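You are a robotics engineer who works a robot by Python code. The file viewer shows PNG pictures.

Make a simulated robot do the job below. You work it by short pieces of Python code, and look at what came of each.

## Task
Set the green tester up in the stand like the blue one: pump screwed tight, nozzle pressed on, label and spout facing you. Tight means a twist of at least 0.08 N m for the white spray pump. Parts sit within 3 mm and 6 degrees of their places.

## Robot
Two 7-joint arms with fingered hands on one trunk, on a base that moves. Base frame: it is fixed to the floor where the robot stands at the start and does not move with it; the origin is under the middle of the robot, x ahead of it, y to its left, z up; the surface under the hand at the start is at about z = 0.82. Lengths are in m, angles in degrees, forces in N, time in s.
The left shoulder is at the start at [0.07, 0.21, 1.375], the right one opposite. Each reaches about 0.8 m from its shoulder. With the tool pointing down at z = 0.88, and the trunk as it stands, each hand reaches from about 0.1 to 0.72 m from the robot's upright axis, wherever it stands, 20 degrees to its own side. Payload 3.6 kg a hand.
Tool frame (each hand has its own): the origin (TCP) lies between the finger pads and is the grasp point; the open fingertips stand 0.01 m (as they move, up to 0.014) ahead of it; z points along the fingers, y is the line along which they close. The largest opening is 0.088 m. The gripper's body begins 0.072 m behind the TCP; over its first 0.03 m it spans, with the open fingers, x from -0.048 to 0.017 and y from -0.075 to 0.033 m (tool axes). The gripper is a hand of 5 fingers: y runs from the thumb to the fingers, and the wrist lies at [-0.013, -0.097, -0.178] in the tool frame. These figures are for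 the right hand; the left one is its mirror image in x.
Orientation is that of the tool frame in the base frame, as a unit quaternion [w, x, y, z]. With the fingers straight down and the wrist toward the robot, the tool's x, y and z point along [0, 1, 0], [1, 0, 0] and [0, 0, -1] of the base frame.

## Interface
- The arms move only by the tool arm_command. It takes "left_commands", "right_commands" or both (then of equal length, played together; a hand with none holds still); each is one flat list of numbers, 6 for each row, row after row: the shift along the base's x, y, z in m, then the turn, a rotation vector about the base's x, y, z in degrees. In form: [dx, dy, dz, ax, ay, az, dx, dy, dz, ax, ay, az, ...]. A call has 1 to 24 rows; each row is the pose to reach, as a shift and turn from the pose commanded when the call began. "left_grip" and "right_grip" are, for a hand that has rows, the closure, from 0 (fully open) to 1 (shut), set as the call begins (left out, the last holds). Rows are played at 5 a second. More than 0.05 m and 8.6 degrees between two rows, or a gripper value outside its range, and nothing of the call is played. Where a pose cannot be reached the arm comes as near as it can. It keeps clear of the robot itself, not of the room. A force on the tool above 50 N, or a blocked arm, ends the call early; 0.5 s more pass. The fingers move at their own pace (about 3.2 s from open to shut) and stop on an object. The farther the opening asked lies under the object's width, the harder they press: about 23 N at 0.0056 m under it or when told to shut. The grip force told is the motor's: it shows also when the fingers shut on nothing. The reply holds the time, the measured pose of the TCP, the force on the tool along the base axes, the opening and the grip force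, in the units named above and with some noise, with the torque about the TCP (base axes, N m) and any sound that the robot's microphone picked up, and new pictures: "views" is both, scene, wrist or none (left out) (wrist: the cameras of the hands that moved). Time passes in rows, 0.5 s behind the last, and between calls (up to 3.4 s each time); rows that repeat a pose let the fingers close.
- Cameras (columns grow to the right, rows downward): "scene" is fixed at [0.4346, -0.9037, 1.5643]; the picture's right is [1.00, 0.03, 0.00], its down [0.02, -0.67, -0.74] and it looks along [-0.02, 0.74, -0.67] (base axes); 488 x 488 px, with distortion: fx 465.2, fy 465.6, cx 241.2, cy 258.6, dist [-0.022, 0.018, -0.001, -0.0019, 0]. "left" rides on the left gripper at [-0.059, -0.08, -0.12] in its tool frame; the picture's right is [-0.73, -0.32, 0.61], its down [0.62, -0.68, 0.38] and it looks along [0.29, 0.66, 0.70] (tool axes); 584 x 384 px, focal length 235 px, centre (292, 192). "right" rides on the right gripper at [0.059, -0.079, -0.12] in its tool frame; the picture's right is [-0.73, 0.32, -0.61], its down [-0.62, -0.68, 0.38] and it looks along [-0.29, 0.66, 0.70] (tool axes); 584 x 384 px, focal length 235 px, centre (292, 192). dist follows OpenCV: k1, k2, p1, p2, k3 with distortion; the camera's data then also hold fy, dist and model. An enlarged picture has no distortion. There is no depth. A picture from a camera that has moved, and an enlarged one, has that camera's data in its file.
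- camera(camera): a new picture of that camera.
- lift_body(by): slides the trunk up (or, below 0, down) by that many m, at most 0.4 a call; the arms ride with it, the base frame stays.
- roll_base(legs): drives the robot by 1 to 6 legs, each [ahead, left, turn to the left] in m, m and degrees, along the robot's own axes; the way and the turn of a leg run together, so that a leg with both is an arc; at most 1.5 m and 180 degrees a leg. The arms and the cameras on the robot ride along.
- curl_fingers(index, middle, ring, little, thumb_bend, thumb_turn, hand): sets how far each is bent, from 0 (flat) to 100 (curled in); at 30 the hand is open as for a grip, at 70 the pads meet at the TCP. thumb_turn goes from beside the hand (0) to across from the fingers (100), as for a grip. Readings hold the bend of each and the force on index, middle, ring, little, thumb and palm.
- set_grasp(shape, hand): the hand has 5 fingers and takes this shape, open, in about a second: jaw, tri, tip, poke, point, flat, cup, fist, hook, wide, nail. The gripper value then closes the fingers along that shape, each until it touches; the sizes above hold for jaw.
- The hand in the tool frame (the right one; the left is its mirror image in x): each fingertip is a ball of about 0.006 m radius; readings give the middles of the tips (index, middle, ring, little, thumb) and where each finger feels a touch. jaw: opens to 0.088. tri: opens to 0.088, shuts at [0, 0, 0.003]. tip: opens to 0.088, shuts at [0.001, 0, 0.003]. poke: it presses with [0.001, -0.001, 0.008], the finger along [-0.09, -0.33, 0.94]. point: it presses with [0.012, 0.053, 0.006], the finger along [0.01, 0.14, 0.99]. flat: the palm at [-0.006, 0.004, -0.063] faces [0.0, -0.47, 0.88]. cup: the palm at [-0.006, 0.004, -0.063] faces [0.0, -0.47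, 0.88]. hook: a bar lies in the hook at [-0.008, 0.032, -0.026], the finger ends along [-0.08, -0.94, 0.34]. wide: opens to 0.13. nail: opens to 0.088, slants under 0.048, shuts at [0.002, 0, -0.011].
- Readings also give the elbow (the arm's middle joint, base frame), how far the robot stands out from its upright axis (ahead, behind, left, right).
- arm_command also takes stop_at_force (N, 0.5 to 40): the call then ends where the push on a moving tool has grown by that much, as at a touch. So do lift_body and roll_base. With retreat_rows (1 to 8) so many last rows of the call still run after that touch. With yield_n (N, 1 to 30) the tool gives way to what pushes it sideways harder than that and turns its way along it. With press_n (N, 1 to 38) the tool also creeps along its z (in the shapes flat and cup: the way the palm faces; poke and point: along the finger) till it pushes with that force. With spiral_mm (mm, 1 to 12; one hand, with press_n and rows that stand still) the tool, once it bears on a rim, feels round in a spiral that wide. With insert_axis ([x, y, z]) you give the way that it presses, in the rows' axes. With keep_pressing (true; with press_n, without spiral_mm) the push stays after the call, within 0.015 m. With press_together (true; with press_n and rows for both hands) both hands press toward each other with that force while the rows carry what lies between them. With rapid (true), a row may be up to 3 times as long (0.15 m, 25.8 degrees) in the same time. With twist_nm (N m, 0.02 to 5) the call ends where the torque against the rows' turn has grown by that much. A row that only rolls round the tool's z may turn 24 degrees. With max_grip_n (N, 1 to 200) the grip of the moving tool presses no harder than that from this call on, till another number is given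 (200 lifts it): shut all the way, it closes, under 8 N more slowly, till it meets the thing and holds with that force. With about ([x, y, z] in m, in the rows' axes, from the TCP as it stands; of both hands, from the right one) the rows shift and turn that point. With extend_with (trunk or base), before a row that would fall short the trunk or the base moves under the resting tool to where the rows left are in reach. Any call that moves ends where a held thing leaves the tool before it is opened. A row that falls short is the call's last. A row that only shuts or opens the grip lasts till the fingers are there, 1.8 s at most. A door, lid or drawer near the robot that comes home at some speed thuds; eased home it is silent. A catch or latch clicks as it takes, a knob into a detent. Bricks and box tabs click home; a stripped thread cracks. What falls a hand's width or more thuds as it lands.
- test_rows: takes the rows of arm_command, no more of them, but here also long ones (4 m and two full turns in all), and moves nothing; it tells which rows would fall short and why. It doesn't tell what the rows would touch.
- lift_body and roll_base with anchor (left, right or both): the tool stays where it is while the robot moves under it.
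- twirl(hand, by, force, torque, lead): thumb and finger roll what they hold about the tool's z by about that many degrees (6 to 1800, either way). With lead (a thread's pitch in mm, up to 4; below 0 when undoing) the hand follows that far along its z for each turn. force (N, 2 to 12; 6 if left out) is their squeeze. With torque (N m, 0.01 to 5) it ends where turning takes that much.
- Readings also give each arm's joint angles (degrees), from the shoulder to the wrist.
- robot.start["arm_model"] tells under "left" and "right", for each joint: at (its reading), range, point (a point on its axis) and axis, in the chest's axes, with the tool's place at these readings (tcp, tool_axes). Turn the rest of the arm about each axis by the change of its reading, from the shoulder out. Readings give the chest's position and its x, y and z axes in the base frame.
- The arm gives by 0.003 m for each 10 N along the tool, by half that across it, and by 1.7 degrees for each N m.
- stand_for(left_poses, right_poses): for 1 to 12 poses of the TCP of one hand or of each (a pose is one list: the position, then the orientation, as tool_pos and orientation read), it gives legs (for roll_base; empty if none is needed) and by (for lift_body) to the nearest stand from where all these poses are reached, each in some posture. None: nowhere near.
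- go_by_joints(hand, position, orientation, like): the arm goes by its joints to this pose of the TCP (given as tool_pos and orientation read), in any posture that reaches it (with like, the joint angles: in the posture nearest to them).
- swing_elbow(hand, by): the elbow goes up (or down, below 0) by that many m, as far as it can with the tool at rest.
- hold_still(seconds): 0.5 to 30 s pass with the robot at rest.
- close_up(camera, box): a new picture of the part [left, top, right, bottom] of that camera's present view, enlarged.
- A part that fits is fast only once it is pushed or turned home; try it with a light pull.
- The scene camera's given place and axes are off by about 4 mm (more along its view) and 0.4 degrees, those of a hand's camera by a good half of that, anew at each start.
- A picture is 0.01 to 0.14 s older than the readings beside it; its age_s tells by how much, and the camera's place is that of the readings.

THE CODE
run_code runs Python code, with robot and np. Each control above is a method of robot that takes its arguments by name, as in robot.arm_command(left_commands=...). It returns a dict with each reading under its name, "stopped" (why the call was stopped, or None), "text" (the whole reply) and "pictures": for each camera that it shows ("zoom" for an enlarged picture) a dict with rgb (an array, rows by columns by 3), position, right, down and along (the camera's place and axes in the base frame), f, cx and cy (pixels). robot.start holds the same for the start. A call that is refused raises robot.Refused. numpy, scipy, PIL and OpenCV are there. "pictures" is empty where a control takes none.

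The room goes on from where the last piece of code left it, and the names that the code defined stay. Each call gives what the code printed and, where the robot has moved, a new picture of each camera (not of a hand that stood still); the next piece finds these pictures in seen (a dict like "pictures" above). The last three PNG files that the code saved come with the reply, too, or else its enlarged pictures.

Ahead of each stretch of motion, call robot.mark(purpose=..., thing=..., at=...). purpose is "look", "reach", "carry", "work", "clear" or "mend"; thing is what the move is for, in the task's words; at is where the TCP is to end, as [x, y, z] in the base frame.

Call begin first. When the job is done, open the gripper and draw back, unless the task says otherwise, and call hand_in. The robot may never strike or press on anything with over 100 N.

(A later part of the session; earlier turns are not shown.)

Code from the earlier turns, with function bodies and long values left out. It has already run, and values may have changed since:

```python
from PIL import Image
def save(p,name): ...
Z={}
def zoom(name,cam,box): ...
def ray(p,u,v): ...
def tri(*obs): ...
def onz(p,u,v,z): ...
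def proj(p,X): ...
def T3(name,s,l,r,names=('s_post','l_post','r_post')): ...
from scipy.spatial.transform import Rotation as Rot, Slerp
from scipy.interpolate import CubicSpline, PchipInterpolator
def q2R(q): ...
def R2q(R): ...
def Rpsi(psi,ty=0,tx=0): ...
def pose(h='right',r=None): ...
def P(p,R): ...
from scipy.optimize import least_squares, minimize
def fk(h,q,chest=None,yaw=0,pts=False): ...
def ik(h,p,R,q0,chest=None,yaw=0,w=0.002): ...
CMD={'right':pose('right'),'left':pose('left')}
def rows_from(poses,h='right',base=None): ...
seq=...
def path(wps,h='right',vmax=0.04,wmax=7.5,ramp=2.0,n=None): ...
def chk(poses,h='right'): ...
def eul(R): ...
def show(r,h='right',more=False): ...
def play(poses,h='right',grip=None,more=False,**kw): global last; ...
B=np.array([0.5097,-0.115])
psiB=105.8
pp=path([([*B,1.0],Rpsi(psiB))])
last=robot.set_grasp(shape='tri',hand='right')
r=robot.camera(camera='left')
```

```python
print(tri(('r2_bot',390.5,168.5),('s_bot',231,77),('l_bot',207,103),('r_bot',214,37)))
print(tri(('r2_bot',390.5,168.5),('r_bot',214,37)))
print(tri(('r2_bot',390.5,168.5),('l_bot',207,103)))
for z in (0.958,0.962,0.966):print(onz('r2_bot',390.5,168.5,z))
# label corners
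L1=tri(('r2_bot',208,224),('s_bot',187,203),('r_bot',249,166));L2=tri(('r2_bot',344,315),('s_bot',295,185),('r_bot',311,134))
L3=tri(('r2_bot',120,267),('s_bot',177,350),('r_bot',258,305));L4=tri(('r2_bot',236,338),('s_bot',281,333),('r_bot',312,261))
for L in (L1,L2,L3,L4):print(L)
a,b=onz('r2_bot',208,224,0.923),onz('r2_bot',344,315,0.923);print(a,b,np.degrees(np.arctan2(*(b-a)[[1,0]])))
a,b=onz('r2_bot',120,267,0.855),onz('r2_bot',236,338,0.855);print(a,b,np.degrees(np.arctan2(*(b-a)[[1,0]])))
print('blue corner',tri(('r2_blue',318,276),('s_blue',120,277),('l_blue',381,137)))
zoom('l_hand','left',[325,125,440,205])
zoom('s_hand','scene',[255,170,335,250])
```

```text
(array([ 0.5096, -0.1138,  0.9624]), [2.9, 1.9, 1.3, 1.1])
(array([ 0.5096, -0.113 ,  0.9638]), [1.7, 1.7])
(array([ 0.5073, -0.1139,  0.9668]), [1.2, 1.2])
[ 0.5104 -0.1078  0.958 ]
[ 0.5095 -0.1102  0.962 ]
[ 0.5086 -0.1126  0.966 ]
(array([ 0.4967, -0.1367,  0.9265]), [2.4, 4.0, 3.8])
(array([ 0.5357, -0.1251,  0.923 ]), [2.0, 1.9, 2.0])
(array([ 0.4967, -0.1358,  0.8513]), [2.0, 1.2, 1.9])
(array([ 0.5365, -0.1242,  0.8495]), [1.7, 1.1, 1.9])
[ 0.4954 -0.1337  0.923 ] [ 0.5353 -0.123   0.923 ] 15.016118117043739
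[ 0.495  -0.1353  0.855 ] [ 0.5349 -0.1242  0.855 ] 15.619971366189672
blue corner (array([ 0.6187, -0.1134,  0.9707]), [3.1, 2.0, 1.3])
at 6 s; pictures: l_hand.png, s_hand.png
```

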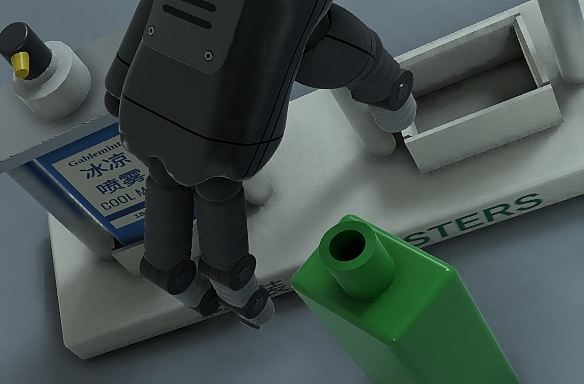

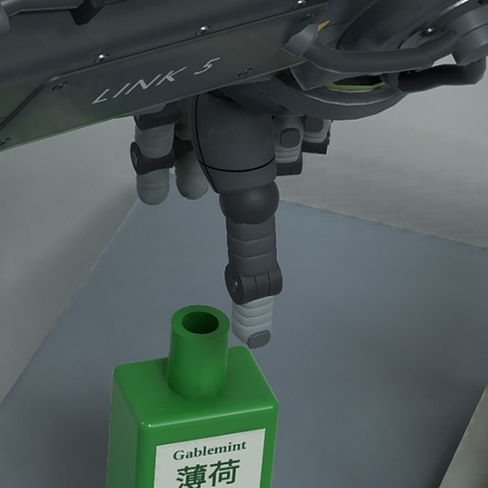

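```python
import cv2
def camR(p): 
    M=np.array([p['right'],p['down'],p['along']]).T;return Rot.from_matrix(M)
HT={}
for h in ('right','left'):
    p0,Rr=pose(h,robot.start);c=robot.start['pictures'][h]
    HT[h]=(Rr.inv().apply(c['position']-p0),Rr.inv()*camR(c));print(HT[h][0],HT[h][1].as_matrix().T)
def tcp_of(c,h='right'):
    Rr=camR(c)*HT[h][1].inv();return c['position']-Rr.apply(HT[h][0]),Rr
r=robot.camera(camera='right');print(r.keys())
for i in range(3):
    r=robot.camera(camera='right');p,Rr=tcp_of(r['pictures']['right']);print(p,eul(Rr),r.get('right_tool_pos'))
def overlay(name,pts,rad=None,out=None,lines=None,scale=2):
    p=Z[name];im=cv2.resize(p['rgb'],None,fx=scale,fy=scale,interpolation=cv2.INTER_CUBIC).copy()
    f=lambda X:tuple(int(round(a*16)) for a in ((proj(p,X)+0.5)*scale-0.5))
    for X in pts:
        w=(np.array(X)-p['position'])@p['along']
        cv2.circle(im,f(X),int(16*(rad*p['f']/w*scale if rad else 2)),(255,0,0),1,cv2.LINE_AA,4)
    for L in lines or []:
        for a,b in zip(L[:-1],L[1:]): cv2.line(im,f(a),f(b),(255,0,0),1,cv2.LINE_AA,4)
    Image.fromarray(im).save(out or 'o_'+name+'.png')
tips=[p+Rr.apply(t) for t in last['right_fingertips']]
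zoom('r2_f','right',[215,150,385,330])
overlay('s_hand',tips,0.006);overlay('l_hand',tips,0.006);overlay('r2_f',tips,0.006)
```

```text
[ 0.0594 -0.0792 -0.1217] [[-0.7242  0.3238 -0.6088]
 [-0.6268 -0.6772  0.3854]
 [-0.2875  0.6607  0.6934]]
[-0.0599 -0.0785 -0.1205] [[-0.7274 -0.322   0.606 ]
 [ 0.6226 -0.681   0.3855]
 [ 0.2885  0.6577  0.6958]]
dict_keys(['stopped', 'text', 'taken', 'pictures'])
[ 0.5086 -0.1146  1.0012] [105.75   0.08   0.05] None
[ 0.5086 -0.1146  1.0012] [105.75   0.08   0.05] None
[ 0.5086 -0.1146  1.0012] [105.75   0.08   0.05] None
at 6 s; pictures: o_s_hand.png, o_l_hand.png, o_r2_f.png
```

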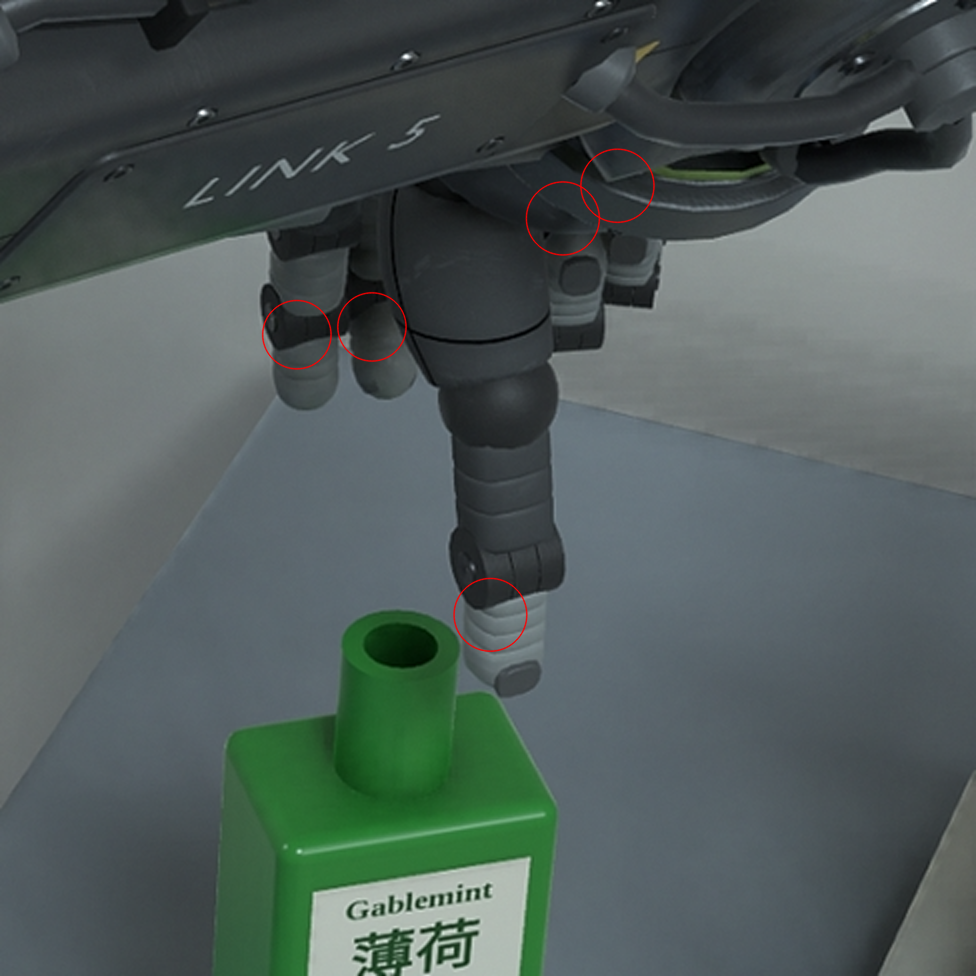

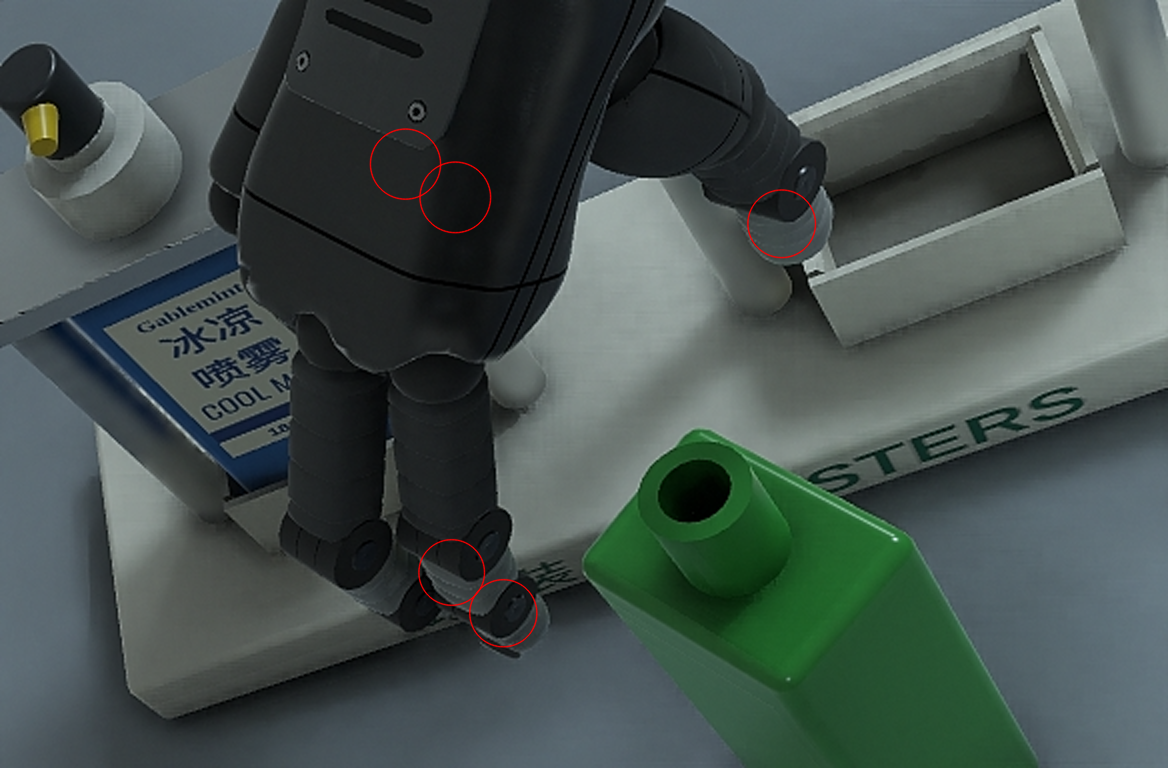

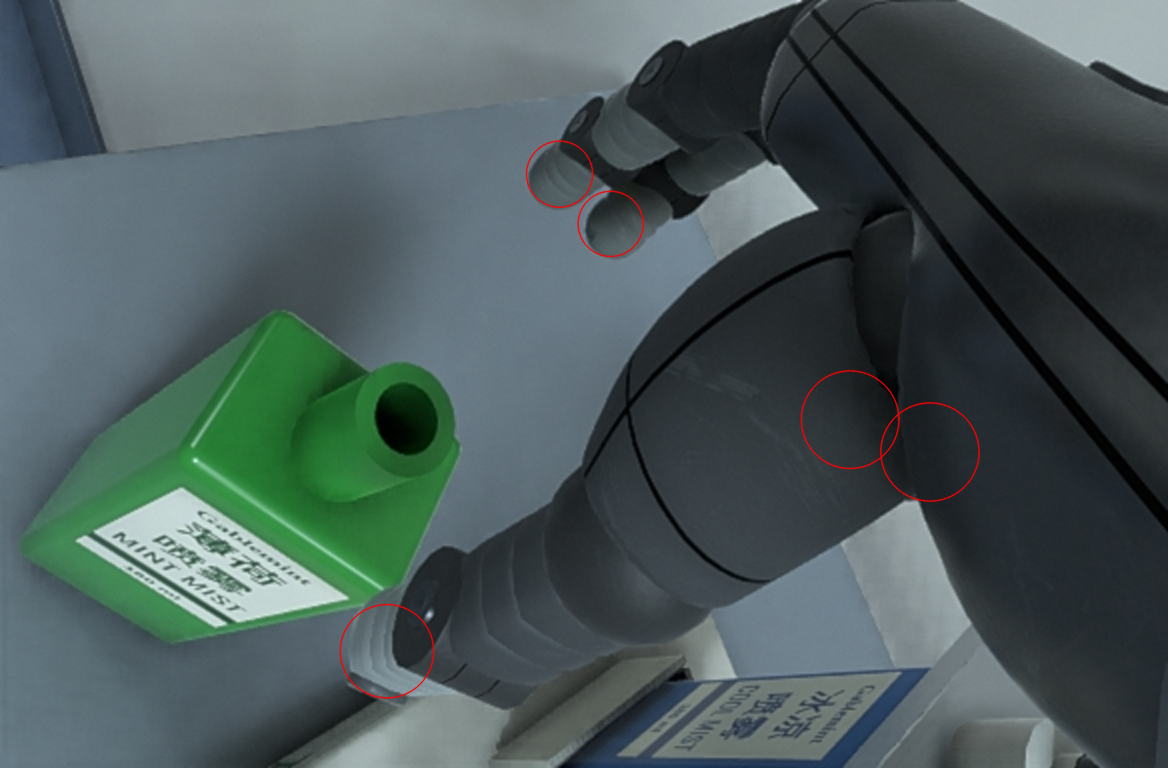

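```python
OBS={}
def add(name,*obs): OBS.setdefault(name,[]).extend(obs)
def add3(name,N,*q): add(name,*[(n,*a) for n,a in zip(N,q) if a is not None])
N=('s_post','l_post','r_post')
add3('pinA',N,(189,157),(326,41),(353,153));add3('pinB',N,(239,44),(107,144),(272,28))
add3('shA',N,(187,175),(330,61),(350,168));add3('shB',N,(236,62),(115,160),(269,44))
add3('base fn',N,(35,388),(506,277),(262,352))
add3('pk fn',N,(122,292),(354,240),(272,258));add3('pk ff',N,(159,213),(216,292),(219,182));add3('pk rf',N,(249,239),(194,219),(288,181))
add3('footA',N,(155,367),(378,226),(306,296))
add('neck0',('r2_bot',390.5,168.5),('s_bot',231,77),('l_bot',207,103),('r_bot',214,37))
add('L1',('r2_bot',208,224),('s_bot',187,203),('r_bot',249,166));add('L2',('r2_bot',344,315),('s_bot',295,185),('r_bot',311,134))
add('L3',('r2_bot',120,267),('s_bot',177,350),('r_bot',258,305));add('L4',('r2_bot',236,338),('s_bot',281,333),('r_bot',312,261))
N=('s_bot','l_bot','r_bot')
add3('bot1',N,(156,435),(430,283),(254,372));add3('bot4',N,(130,372),(360,358),(159,328))
N=('s_plate','r_plate')
add3('pl c',N,(249.5,255.5),(269.5,195));add3('pl h',N,(323,139.5),(220,96));add3('pl q1',N,(280,73),(153,83));add3('pl q2',N,(411,139),(254,50));add3('pl q3',N,(75,383),(287,354))
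N=('s_pump','r_pump')
add3('stem',N,(306,122),(506,99));add3('boss',N,(307,141),(488,106));add3('collar',N,(306,154),(477,111))
add3('hold1',N,(222,225),(437,194));add3('hold2',N,(387,163),(440,59));add3('hold3',N,(224,451),(238,256))
add3('noz top',N,(141.5,299),(168,260));add3('spout',N,(88,274),(117,290));add3('peg',N,(86,236),(67,273))
N=('s_blue','l_blue','r2_blue')
add3('b noz',N,(243,91),(192,93));add3('b spout',N,(193,94),(201,131));add3('b fn',N,(120,277),(381,137),(318,276));add3('b rn',N,(247,309),(363,56));add3('b rf',N,(318,132),(133,168));add3('b fnb',N,(118,293),(387,146),(291,273))
KNOWN={}
add('tipI',('s_hand',152.3,188.3),('l_hand',257,310.3),('r2_f',278.8,88.8));KNOWN['tipI']=(tips[0],0.0008)
add('tipM',('s_hand',191.8,182.8),('r2_f',307.3,113.8));KNOWN['tipM']=(tips[1],0.0008)
add('tipT',('s_hand',251.8,327.3),('l_hand',394.3,112.8),('r2_f',196,325));KNOWN['tipT']=(tips[4],0.001)
COR={'s':np.zeros(6),'l':np.zeros(6),'r':np.zeros(6)}
RAW={}
def corrected(p,c):
    M=np.array([p['right'],p['down'],p['along']]).T;M2=M@Rot.from_rotvec(c[3:]).as_matrix()
    q=dict(p);q['position']=p['position']+M@c[:3];q['right'],q['down'],q['along']=M2.T;return q
def refresh():
    for k in Z:
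        if k not in RAW: RAW[k]=Z[k]
        Z[k]=corrected(RAW[k],COR[k[0]])
def zoom(name,cam,box):
    z=robot.close_up(camera=cam,box=[int(round(b)) for b in box]);p=z['pictures']['zoom'];RAW[name]=p;Z[name]=corrected(p,COR[name[0]]);save(p,name+'.png');return p
refresh()
def BA(verbose=True):
    names=list(OBS);X0=np.array([tri(*OBS[n])[0] if len(OBS[n])>1 else KNOWN[n][0] for n in names])
    sig=np.r_[[0.003,0.003,0.006],[np.radians(0.35)]*3,[0.002]*3,[np.radians(0.2)]*3,[0.002]*3,[np.radians(0.2)]*3]
    used={o[0] for n in names for o in OBS[n]}
    def f(x):
        c={'s':x[:6],'l':x[6:12],'r':x[12:18]};X=x[18:].reshape(-1,3);res=list(x[:18]/sig)
        C={k:corrected(RAW[k],c[k[0]]) for k in used}
        for n,Xi in zip(names,X):
            for k,u,v in OBS[n]:
                p=C[k];w=(Xi-p['position'])@p['along'];s=np.hypot(1.5,0.0004*p['f']/w)
                res+=list((proj(p,Xi)-[u,v])/s)
            if n in KNOWN: res+=list((Xi-KNOWN[n][0])/KNOWN[n][1])
        return np.array(res)
    s=least_squares(f,np.r_[COR['s'],COR['l'],COR['r'],X0.ravel()],loss='soft_l1',f_scale=1.5,x_scale=0.002)
    COR['s'],COR['l'],COR['r']=s.x[:6],s.x[6:12],s.x[12:18];refresh()
    PT=dict(zip(names,s.x[18:].reshape(-1,3)))
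    for k in COR:print(k,(COR[k][:3]*1000).round(1),np.degrees(COR[k][3:]).round(2))
    print('rms',np.sqrt(np.mean(s.fun**2)))
    if verbose:
        for n in names: print(n,PT[n],tri(*OBS[n])[1] if len(OBS[n])>1 else '')
    return PT
PT=BA()
```

```text
s [-2.3 -0.5  0.5] [ 0.39 -0.01  0.2 ]
l [-0.3 -0.9  2.4] [ 0.02 -0.04 -0.04]
r [ 0.2 -0.5 -1.8] [ 0.19 -0.19  0.08]
rms 0.5440721189574751
pinA [ 0.5832 -0.2484  0.9789] [0.5, 0.6, 0.9]
pinB [ 0.6168 -0.1671  0.9791] [0.2, 0.4, 0.6]
shA [ 0.5839 -0.2481  0.967 ] [0.7, 0.3, 0.5]
shB [ 0.617  -0.1667  0.9677] [0.2, 0.2, 0.3]
base fn [ 0.5249 -0.2624  0.8388] [0.3, 0.4, 0.6]
pk fn [ 0.5677 -0.2278  0.8712] [0.5, 0.5, 0.4]
pk ff [ 0.5913 -0.1705  0.8709] [0.2, 0.8, 0.9]
pk rf [ 0.6343 -0.1894  0.8717] [0.1, 0.8, 0.9]
footA [ 0.5851 -0.2483  0.8401] [0.4, 0.4, 0.6]
neck0 [ 0.5071 -0.1139  0.9684] [0.3, 0.3, 0.1, 0.1]
L1 [ 0.4931 -0.1381  0.9338] [0.5, 2.4, 2.6]
L2 [ 0.5315 -0.1273  0.9319] [0.2, 0.2, 0.2]
L3 [ 0.493  -0.1377  0.8614] [0.1, 0.0, 0.0]
L4 [ 0.5321 -0.1265  0.86  ] [0.4, 0.5, 0.7]
bot1 [ 0.4876 -0.1373  0.8171] [0.2, 1.0, 1.2]
bot4 [ 0.4784 -0.1028  0.8172] [0.1, 0.1, 0.2]
pl c [ 0.4556 -0.4749  0.8451] [0.1, 0.1]
pl h [ 0.4774 -0.4367  0.8453] [0.1, 0.1]
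pl q1 [ 0.4651 -0.414   0.8449] [0.1, 0.1]
pl q2 [ 0.5031 -0.4362  0.8457] [0.1, 0.1]
pl q3 [ 0.4078 -0.5142  0.8442] [0.0, 0.0]
stem [ 0.441  -0.5854  0.9773] [0.1, 0.1]
boss [ 0.4412 -0.5855  0.9688] [0.0, 0.0]
collar [ 0.4411 -0.5857  0.9634] [0.0, 0.0]
hold1 [ 0.4222 -0.5936  0.9447] [0.1, 0.1]
hold2 [ 0.4602 -0.5775  0.9445] [0.2, 0.2]
hold3 [ 0.4226 -0.5939  0.8249] [0.1, 0.1]
noz top [ 0.4003 -0.5642  0.8447] [0.1, 0.1]
spout [ 0.3855 -0.5553  0.8393] [0.1, 0.1]
peg [ 0.384  -0.5406  0.8308] [0.2, 0.2]
b noz [ 0.6573 -0.0688  1.0239] [0.1, 0.1]
b spout [ 0.6421 -0.0621  1.0183] [0.4, 0.4]
b fn [ 0.6155 -0.1136  0.9762] [0.2, 0.5, 0.4]
b rn [ 0.6566 -0.1304  0.976 ] [0.1, 0.1]
b rf [ 0.6999 -0.0238  0.9772] [0.1, 0.1]
b fnb [ 0.6157 -0.1134  0.9684] [0.6, 0.1, 0.5]
tipI [ 0.4902 -0.0763  0.9983] [0.1, 0.1, 0.1]
tipM [ 0.504  -0.0735  0.9989] [0.2, 0.2]
tipT [ 0.5203 -0.1549  0.9977] [0.3, 0.3, 0.1]
at 6 s; pictures: none, as the robot has not moved
```

```python
def sync(h='right'):
    r=robot.camera(camera=h);CMD[h]=tcp_of(r['pictures'][h],h);print('now',CMD[h][0],eul(CMD[h][1]));return CMD[h]
sync()
B=PT['neck0'][:2].copy();psiB=105.9
robot.mark(purpose='reach',thing='green tester bottle',at=[*map(float,B),0.925])
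r=play(path([([*B,0.925],Rpsi(psiB))],vmax=0.02),grip=0.35)
if not r['stopped']:
    r=play([CMD['right']],grip=1.0,max_grip_n=16,more=True)
```

```text
now [ 0.5086 -0.1146  1.0012] [105.75   0.08   0.05]
t 7.4 stopped None pos [0.5067, -0.1128, 0.9268] psi,zx,zy [105.98  -0.05   0.34] F [0.3, 0.7, -0.3] T [-0.03, -0.02, 0.04] w 0.0579 gf 0.0
  ff [0.0, 0.1, 0.0, 0.1, 0.1, 0.0] q [50.0, 27.6, -69.0, 61.9, 97.5, -67.5, -87.2] chest [0.0045, -0.0005, 1.3746]
   right joints allow a turn about the tool's z of [120.0, -30.0]
t 9.4 stopped None pos [0.5069, -0.113, 0.9265] psi,zx,zy [105.87   0.07   0.36] F [-0.3, 1.2, -0.8] T [0.0, 0.04, 0.01] w 0.0314 gf 16.1
  ff [7.6, 7.9, 0.1, 0.0, 15.0, 0.0] q [50.0, 27.6, -69.0, 61.8, 97.5, -67.5, -87.2] chest [0.0044, -0.0004, 1.3746]
   left_mean force [-0.01, 0.07, 0.16]
   right_mean force [0.21, 0.22, 0.16]
   right_touch [[0.0082, 0.0179, 0.003], [-0.0072, 0.017, 0.0032], None, None, [0.001, -0.0205, 0.0022]]
   right joints allow a turn about the tool's z of [120.0, -30.0]
  tips [[0.0081, 0.0215, 0.0036], [-0.0066, 0.0209, 0.003], [-0.0212, -0.0063, -0.052], [-0.0304, -0.007, -0.0569], [0.001, -0.0247, 0.0025]] bend [57.0, 57.0, 99.0, 100.0, 55.0, 100.0]
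at 9 s; pictures: scene, right
```

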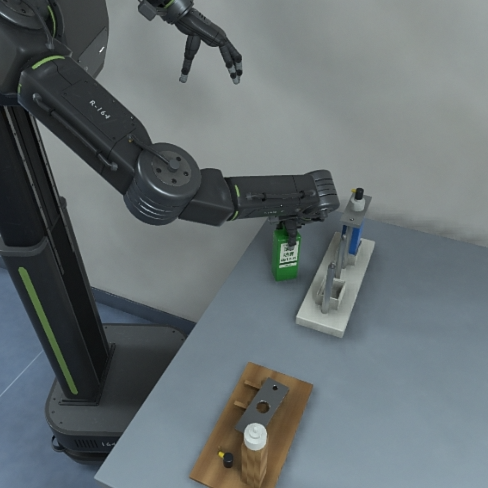

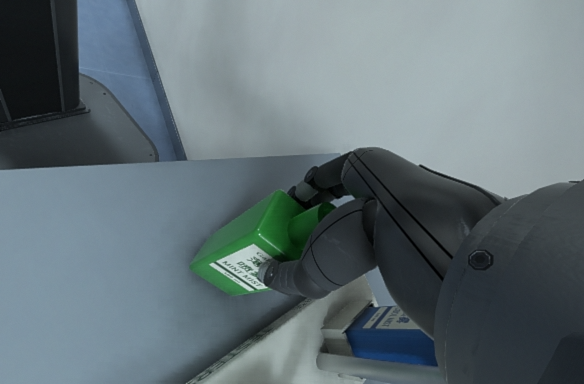

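```python
zoom('r3_bot','right',[180,180,340,305])
p,Rr=sync();GB=(Rr.inv().apply(np.r_[B,0.817]-p),Rr.inv()*Rot.from_euler('z',15.9,degrees=True));print(GB[0])
C=np.array([0.6004,-0.2078]);psiS=-22.3
fr=np.array([np.cos(np.radians(157.7)),np.sin(np.radians(157.7))])
Rt=Rpsi(psiS)
pt=np.r_[C,0.888]-Rt.apply(GB[0]);print(pt)
pp=path([([p[0],p[1]-0.002,0.965],Rpsi(100)),([0.515,-0.145,1.005],Rpsi(50)),([*(C+0.05*fr),1.005],Rpsi(-10)),(pt,Rt)],vmax=0.02,wmax=7.0,n=24);print(chk(pp))
robot.mark(purpose='carry',thing='green tester bottle',at=[*map(float,C),0.948])
r=play(pp,more=True)
zoom('r4_bot','right',[150,180,340,330])
zoom('s4','scene',[290,235,375,320])
zoom('l4','left',[370,95,470,170])
```

```text
now [ 0.5063 -0.1136  0.9248] [105.72   0.01   0.15]
[-0.0006 -0.0007  0.1078]
[ 0.6013 -0.2075  0.9958]
(24, np.float64(0.019388459105468395), np.float64(6.459982516008193))
t 14.8 stopped None pos [0.6011, -0.2068, 0.9976] psi,zx,zy [-22.02  -0.19   0.29] F [-0.3, -0.8, -2.0] T [0.01, -0.04, 0.01] w 0.0302 gf 15.5
  ff [7.9, 7.2, 0.0, 0.0, 15.1, 0.0] q [43.8, 33.1, -56.4, 86.1, 19.0, -74.8, 67.6] chest [0.0045, -0.0009, 1.3748]
   right_touch [[0.0082, 0.0165, 0.0026], [-0.0069, 0.0167, 0.0035], None, None, [0.0023, -0.0206, 0.0013]]
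   right joints allow a turn about the tool's z of [10.0, -120.0]
  tips [[0.0081, 0.0215, 0.0036], [-0.0078, 0.0205, 0.0031], [-0.0205, -0.004, -0.0558], [-0.0308, -0.0047, -0.0593], [0.0019, -0.0252, 0.0024]] bend [57.0, 57.0, 100.0, 100.0, 55.0, 100.0]
at 15 s; pictures: scene, right, r4_bot.png, s4.png, l4.png
```

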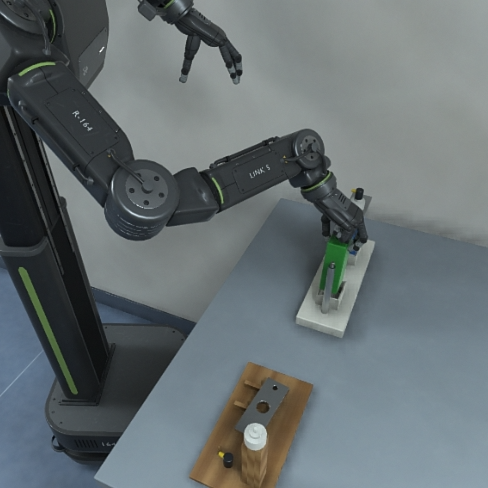

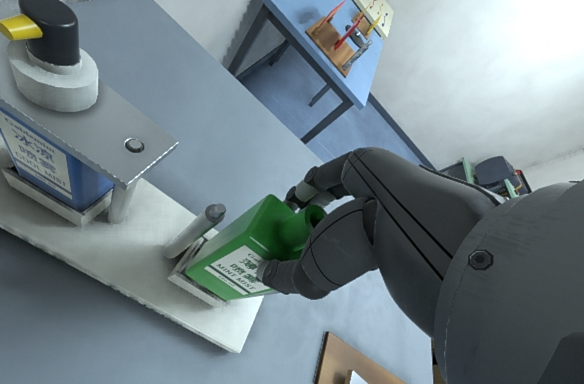

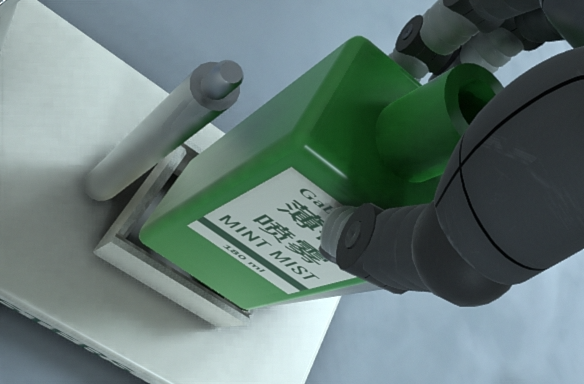

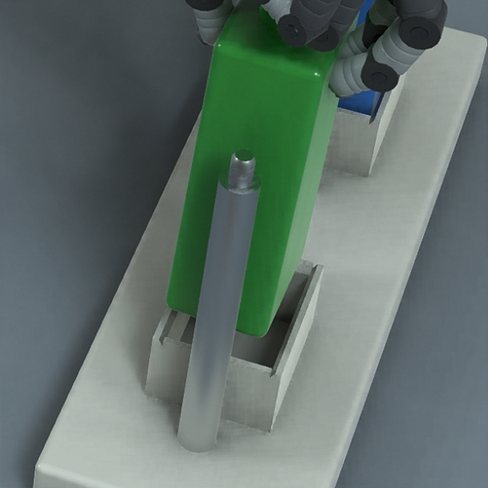

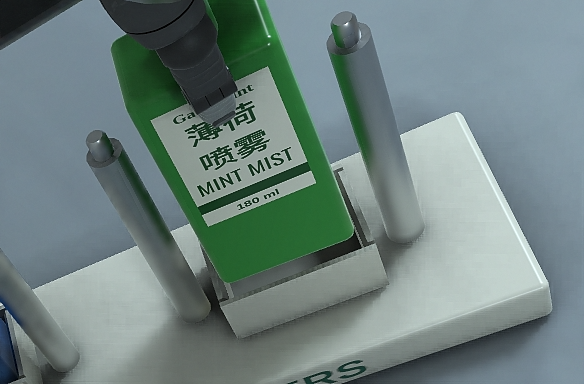

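```python
p,Rr=sync()
Rb=Rot.from_euler('z',15.9,degrees=True)
for k in ('L1','L2','L3','L4'):print(k,Rb.inv().apply(PT[k]-np.r_[B,0.817]))
Rs=Rot.from_euler('z',67.7+180,degrees=True)
for o in ([('l4',151,121),('r4_bot',292,167)],[('l4',208,227),('r4_bot',187,225)],[('l4',315,184),('r4_bot',289,294)]):
    x,e=tri(*o);print(x,e,Rs.inv().apply(x-np.r_[C,0.888]))
print('pinB',tri(('l4',96,135),('r4_bot',233,71),('s_post',239,44)),'shB',tri(('l4',104,153),('r4_bot',215,86),('s_post',236,62)))
print('pinA',tri(('l4',344,18),('s4',243,155)),'shA',tri(('l4',349,40),('s4',239.5,183)))
def rect(c,yaw,a,b):
    R=Rot.from_euler('z',yaw,degrees=True);return [np.array(c)+R.apply([sx*a,sy*b,0]) for sx,sy in ((1,1),(1,-1),(-1,-1),(-1,1),(1,1))]
def circ(c,r,n=40,R=None):
    t=np.linspace(0,2*np.pi,n+1);q=np.c_[r*np.cos(t),r*np.sin(t),0*t]
    return list(np.array(c)+(R.apply(q) if R is not None else q))
L=[rect(np.r_[C,0.888],67.7,0.026,0.018),rect(np.r_[C,1.012],67.7,0.026,0.018),rect(np.r_[C,0.871],67.7,0.031,0.0235)]
for n in ('s4','l4','r4_bot'):overlay(n,[],lines=L)
```

```text
now [ 0.5987 -0.2086  0.9958] [-22.26  -0.38   0.33]
L1 [-0.0201 -0.0194  0.1168]
L2 [ 0.0198 -0.0196  0.1149]
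L3 [-0.0201 -0.0191  0.0444]
L4 [ 0.0206 -0.019   0.043 ]
[ 0.5885 -0.1804  0.9975] [0.1, 0.1] [-0.0208 -0.0214  0.1095]
[ 0.5865 -0.1807  0.928 ] [0.0, 0.0] [-0.0198 -0.0232  0.04  ]
[ 0.5703 -0.2166  0.9291] [0.2, 0.2] [ 0.0196 -0.0245  0.0411]
pinB (array([ 0.6161, -0.1687,  0.98  ]), [0.4, 0.8, 0.5]) shB (array([ 0.6161, -0.1682,  0.9686]), [0.5, 1.1, 0.7])
pinA (array([ 0.5832, -0.2498,  0.9802]), [0.5, 0.5]) shA (array([ 0.5838, -0.2497,  0.9678]), [0.3, 0.3])
at 15 s; pictures: o_s4.png, o_l4.png, o_r4_bot.png
```

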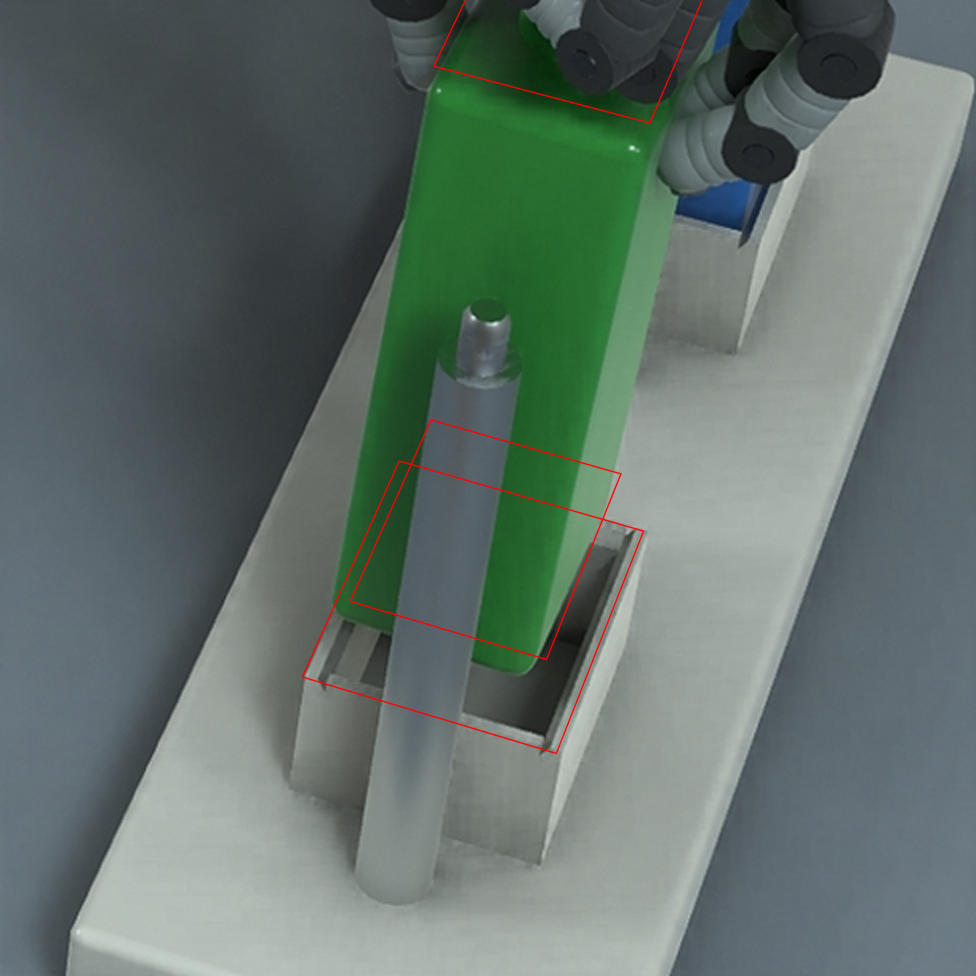

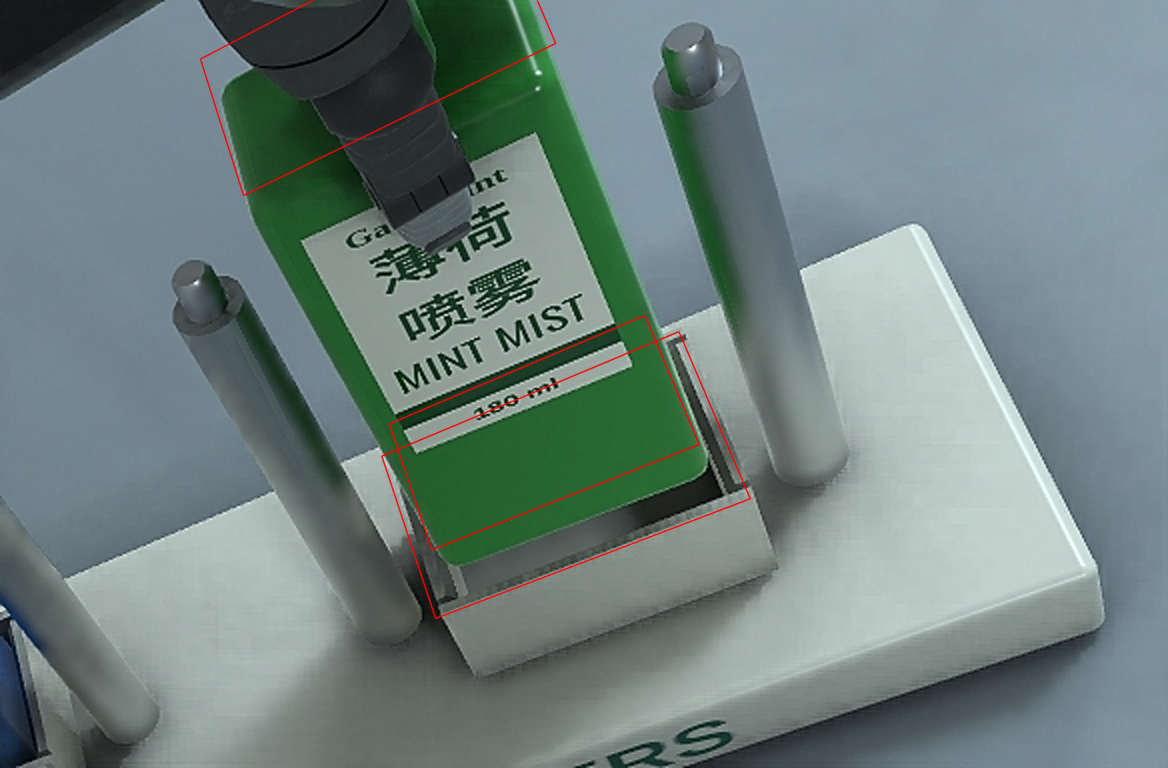

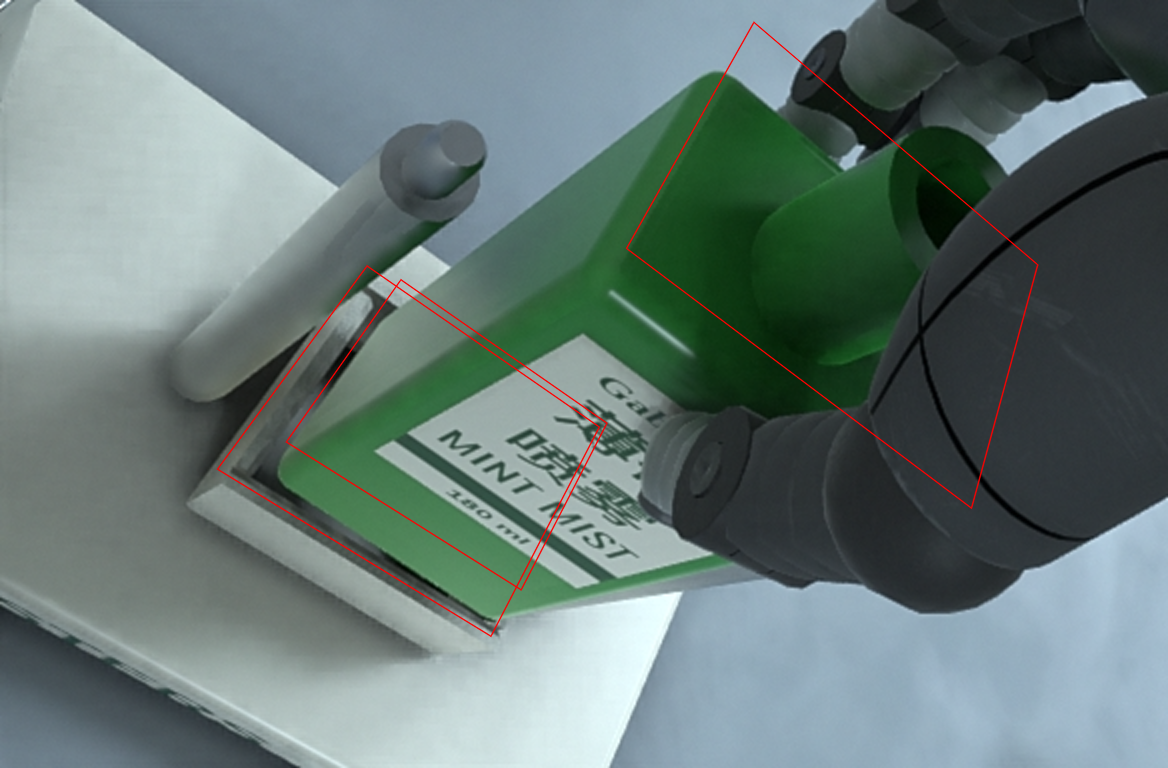

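```python
ax=np.array([np.cos(np.radians(67.7)),np.sin(np.radians(67.7)),0]);back=-np.r_[fr,0]
tilt=Rot.from_rotvec(-ax*np.radians(0.9));print(tilt.apply([0,0,-0.11])@back)
R1=Rot.from_euler('z',0.8,degrees=True)*tilt*Rr
p1=p+back*0.0021+ax*0.0003
pp=[(p1+[0,0,-0.003],R1),(p1+[0,0,-0.008],R1)]+[(p1+[0,0,-d],R1) for d in (0.016,0.024,0.032,0.038,0.041,0.043,0.045,0.047,0.049,0.051)]
r=play(pp,stop_at_force=6,more=True)
zoom('s5','scene',[290,235,375,320])
zoom('l5','left',[370,95,470,170])
```

```text
0.0017278049043002745
t 16.2 stopped stopped in row 4 (right hand): the force on the tool changed by as much as was asked; the commanded pose now lies on the row's line, as far along as the tool got pos [0.6051, -0.2088, 0.9889] psi,zx,zy [-20.87   0.93  -0.34] F [-0.9, -0.4, 1.3] T [0.02, -0.03, 0.05] w 0.0302 gf 15.9
  ff [8.0, 6.6, 0.1, 0.0, 15.0, 0.1] q [43.2, 32.7, -56.7, 84.7, 17.4, -72.3, 67.2] chest [0.0047, -0.0016, 1.3761]
   right_touch [[0.0073, 0.0172, 0.0033], [-0.0076, 0.0166, 0.003], None, None, [0.0011, -0.0222, 0.0034]]
   right joints allow a turn about the tool's z of [10.0, -110.0]
   stopped in row 4 (right hand) the force on the tool changed by as much as was asked; the commanded pose now lies on the row's line, as far along as the tool got
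  tips [[0.0067, 0.0208, 0.0029], [-0.0083, 0.0198, 0.0035], [-0.0205, -0.004, -0.0558], [-0.0308, -0.0047, -0.0593], [0.0012, -0.0251, 0.002]] bend [57.0, 58.0, 100.0, 100.0, 55.0, 100.0]
at 16 s; pictures: scene, right, s5.png, l5.png
```

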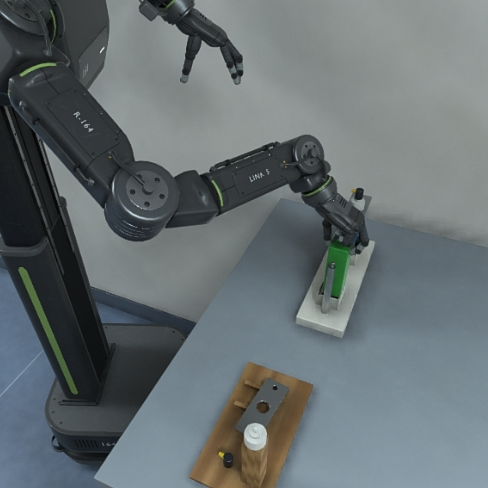

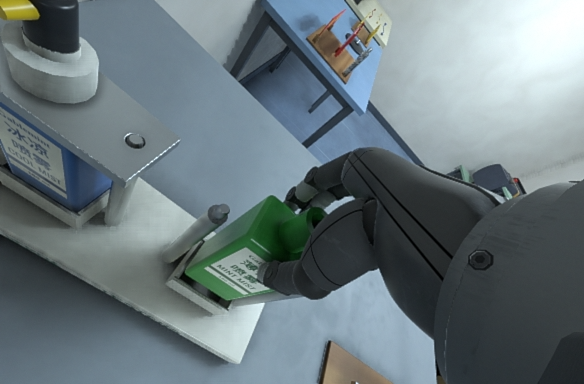

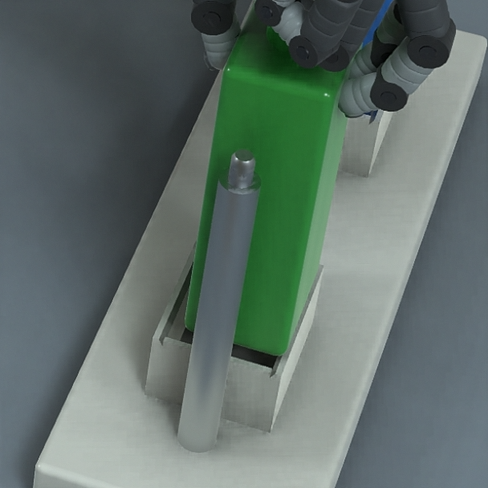

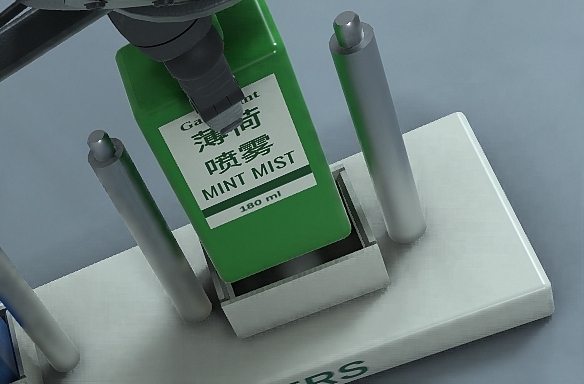

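```python
p,Rr=sync()
zoom('r5_bot','right',[150,180,340,330])
L=[rect(np.r_[C,0.873],67.7,0.026,0.018),rect(np.r_[C,0.996],67.7,0.026,0.018),rect(np.r_[C,0.871],67.7,0.031,0.0235)]
for n in ('s5','l5','r5_bot'):overlay(n,[],lines=L)
print(last['text'])
```

```text
now [ 0.6043 -0.2085  0.9877] [-21.12   0.61  -0.32]
t: 16.2
left_tool_pos: [0.3484, -0.0264, 1.2418]
left_orientation: [-0.003, 0.707, 0.708, 0.0]
left_force: [0.1, -0.4, 0.5]
left_wrist_torque: [0.01, 0.01, 0.0]
left_gripper_width: 0.0878
left_gripper_force: 0.1
left_shape: jaw
left_bend: [30.0, 30.0, 30.0, 30.0, 30.0, 97.0]
left_finger forces: [0.1, 0.0, 0.1, 0.0, 0.0, 0.0]
left_fingertips: [[-0.0051, 0.049, 0.0023], [0.0092, 0.0501, 0.0025], [0.0218, 0.0503, 0.0007], [0.0367, 0.0477, -0.0164], [0.0002, -0.0502, 0.0012]]
left_joint angles: [124.9, 10.7, -104.3, 133.6, 78.3, -80.9, 124.2]
left_elbow: [0.3291, 0.2375, 1.5463]
right_tool_pos: [0.6051, -0.2088, 0.9889]
right_orientation: [0.007, 0.823, 0.567, 0.005]
right_force: [-0.9, -0.4, 1.3]
right_wrist_torque: [0.02, -0.03, 0.05]
right_gripper_width: 0.0302
right_gripper_force: 15.9
right_shape: tri
right_bend: [57.0, 58.0, 100.0, 100.0, 55.0, 100.0]
right_finger forces: [8.0, 6.6, 0.1, 0.0, 15.0, 0.1]
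right_fingertips: [[0.0067, 0.0208, 0.0029], [-0.0083, 0.0198, 0.0035], [-0.0205, -0.004, -0.0558], [-0.0308, -0.0047, -0.0593], [0.0012, -0.0251, 0.002]]
right_touch: [[0.0073, 0.0172, 0.0033], [-0.0076, 0.0166, 0.003], -, -, [0.0011, -0.0222, 0.0034]]
right_joint angles: [43.2, 32.7, -56.7, 84.7, 17.4, -72.3, 67.2]
right_elbow: [0.2705, -0.3557, 1.1903]
right joints allow a turn about the tool's z of: [10.0, -110.0]
trunk travel left (down, up): [-0.911, 0.029]
robot x, y, heading: [0.0012, -0.0004, -0.2]
stands out: [0.652, 0.267, 0.311, 0.435]
chest position: [0.0047, -0.0016, 1.3761]
chest axes: [[1.0, 0.0001, -0.0035], [-0.0001, 1.0, 0.0009], [0.0035, -0.0009, 1.0]]
stopped in row 4 (right hand): the force on the tool changed by as much as was asked; the commanded pose now lies on the row's line, as far along as the tool got
at 16 s; pictures: o_s5.png, o_l5.png, o_r5_bot.png
```

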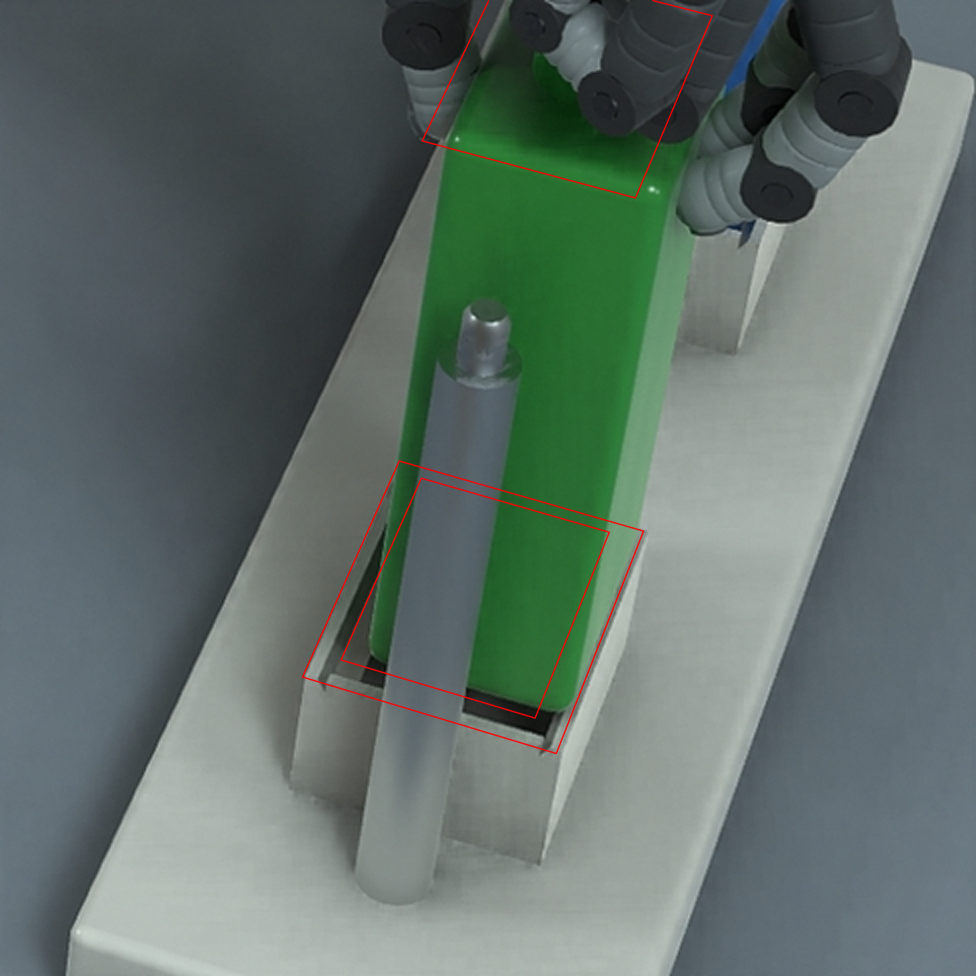

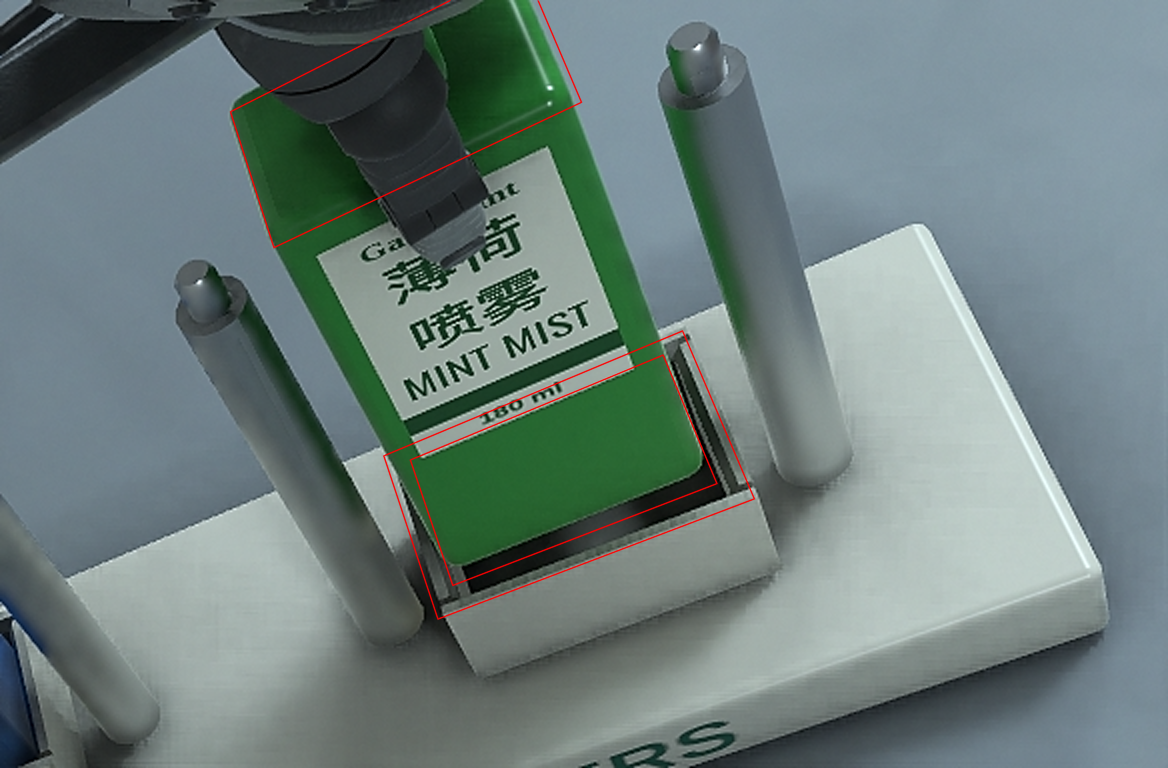

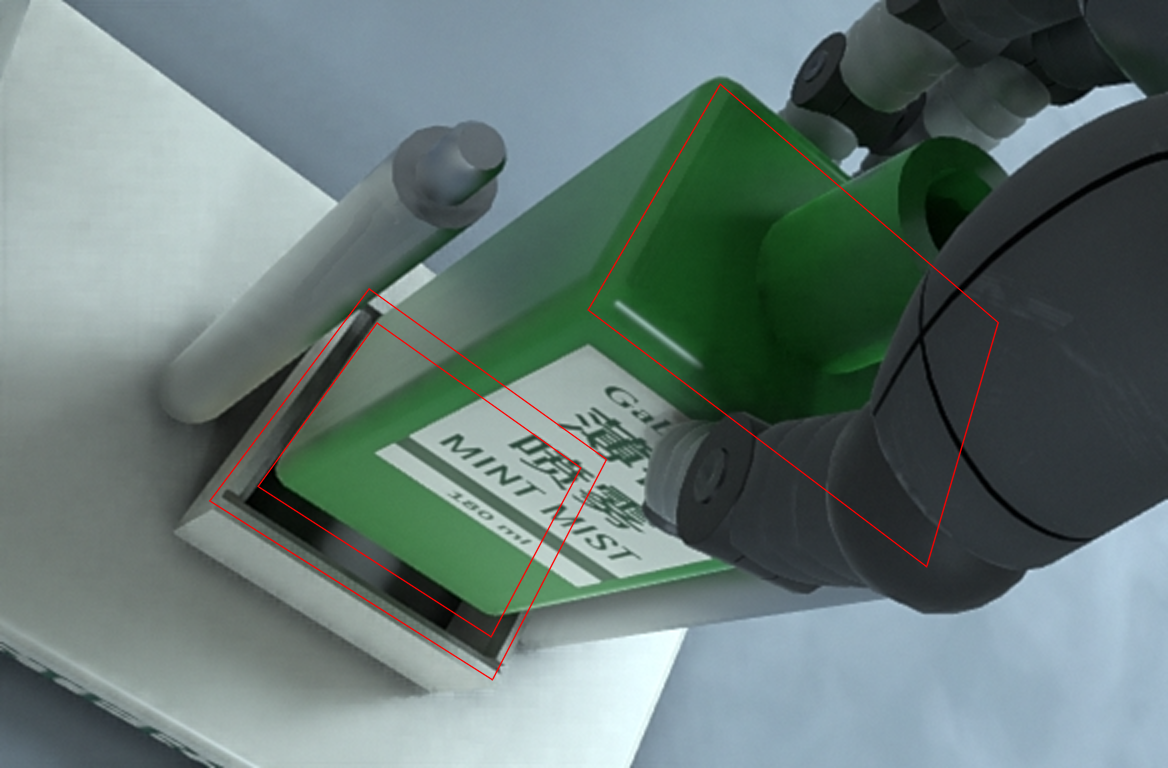

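```python
robot.mark(purpose='mend',thing='green tester bottle',at=[0.6005,-0.2075,0.985])
R1=Rot.from_euler('z',-0.4,degrees=True)*Rot.from_rotvec(ax*np.radians(0.6))*Rr
p1=p-back*0.004-ax*0.0005
r=play([(p+[0,0,0.0015]-back*0.002,R1),(p1+[0,0,0.001],R1),(p1+[0,0,-0.002],R1),(p1+[0,0,-0.004],R1)],stop_at_force=6)
cm=CMD['right'];print(cm[0]);sync();CMD['right']=cm
zoom('s6','scene',[290,235,375,320])
zoom('l6','left',[370,95,470,170])
L=[rect(np.r_[C,0.869],67.7,0.026,0.018),rect(np.r_[C,0.992],67.7,0.026,0.018),rect(np.r_[C,0.871],67.7,0.031,0.0235)]
for n in ('s6','l6'):overlay(n,[],lines=L)
```

```text
t 17.7 stopped None pos [0.6018, -0.2074, 0.9848] psi,zx,zy [-21.19   0.42  -0.41] F [0.0, -0.2, -2.6] T [-0.01, 0.0, 0.0] w 0.03 gf 16.0
  ff [7.9, 6.8, 0.0, 0.0, 14.4, 0.1] q [42.7, 32.4, -56.8, 84.7, 17.1, -72.8, 67.7] chest [0.0046, -0.0009, 1.3756]
   right_touch [[0.0082, 0.0162, 0.0032], [-0.0074, 0.0165, 0.0027], None, None, [0.001, -0.0211, 0.0029]]
   right joints allow a turn about the tool's z of [10.0, -110.0]
[ 0.6004 -0.2074  0.9837]
now [ 0.6003 -0.2063  0.9831] [-21.55   0.28  -0.37]
at 18 s; pictures: scene, right, l6.png, o_s6.png, o_l6.png
```

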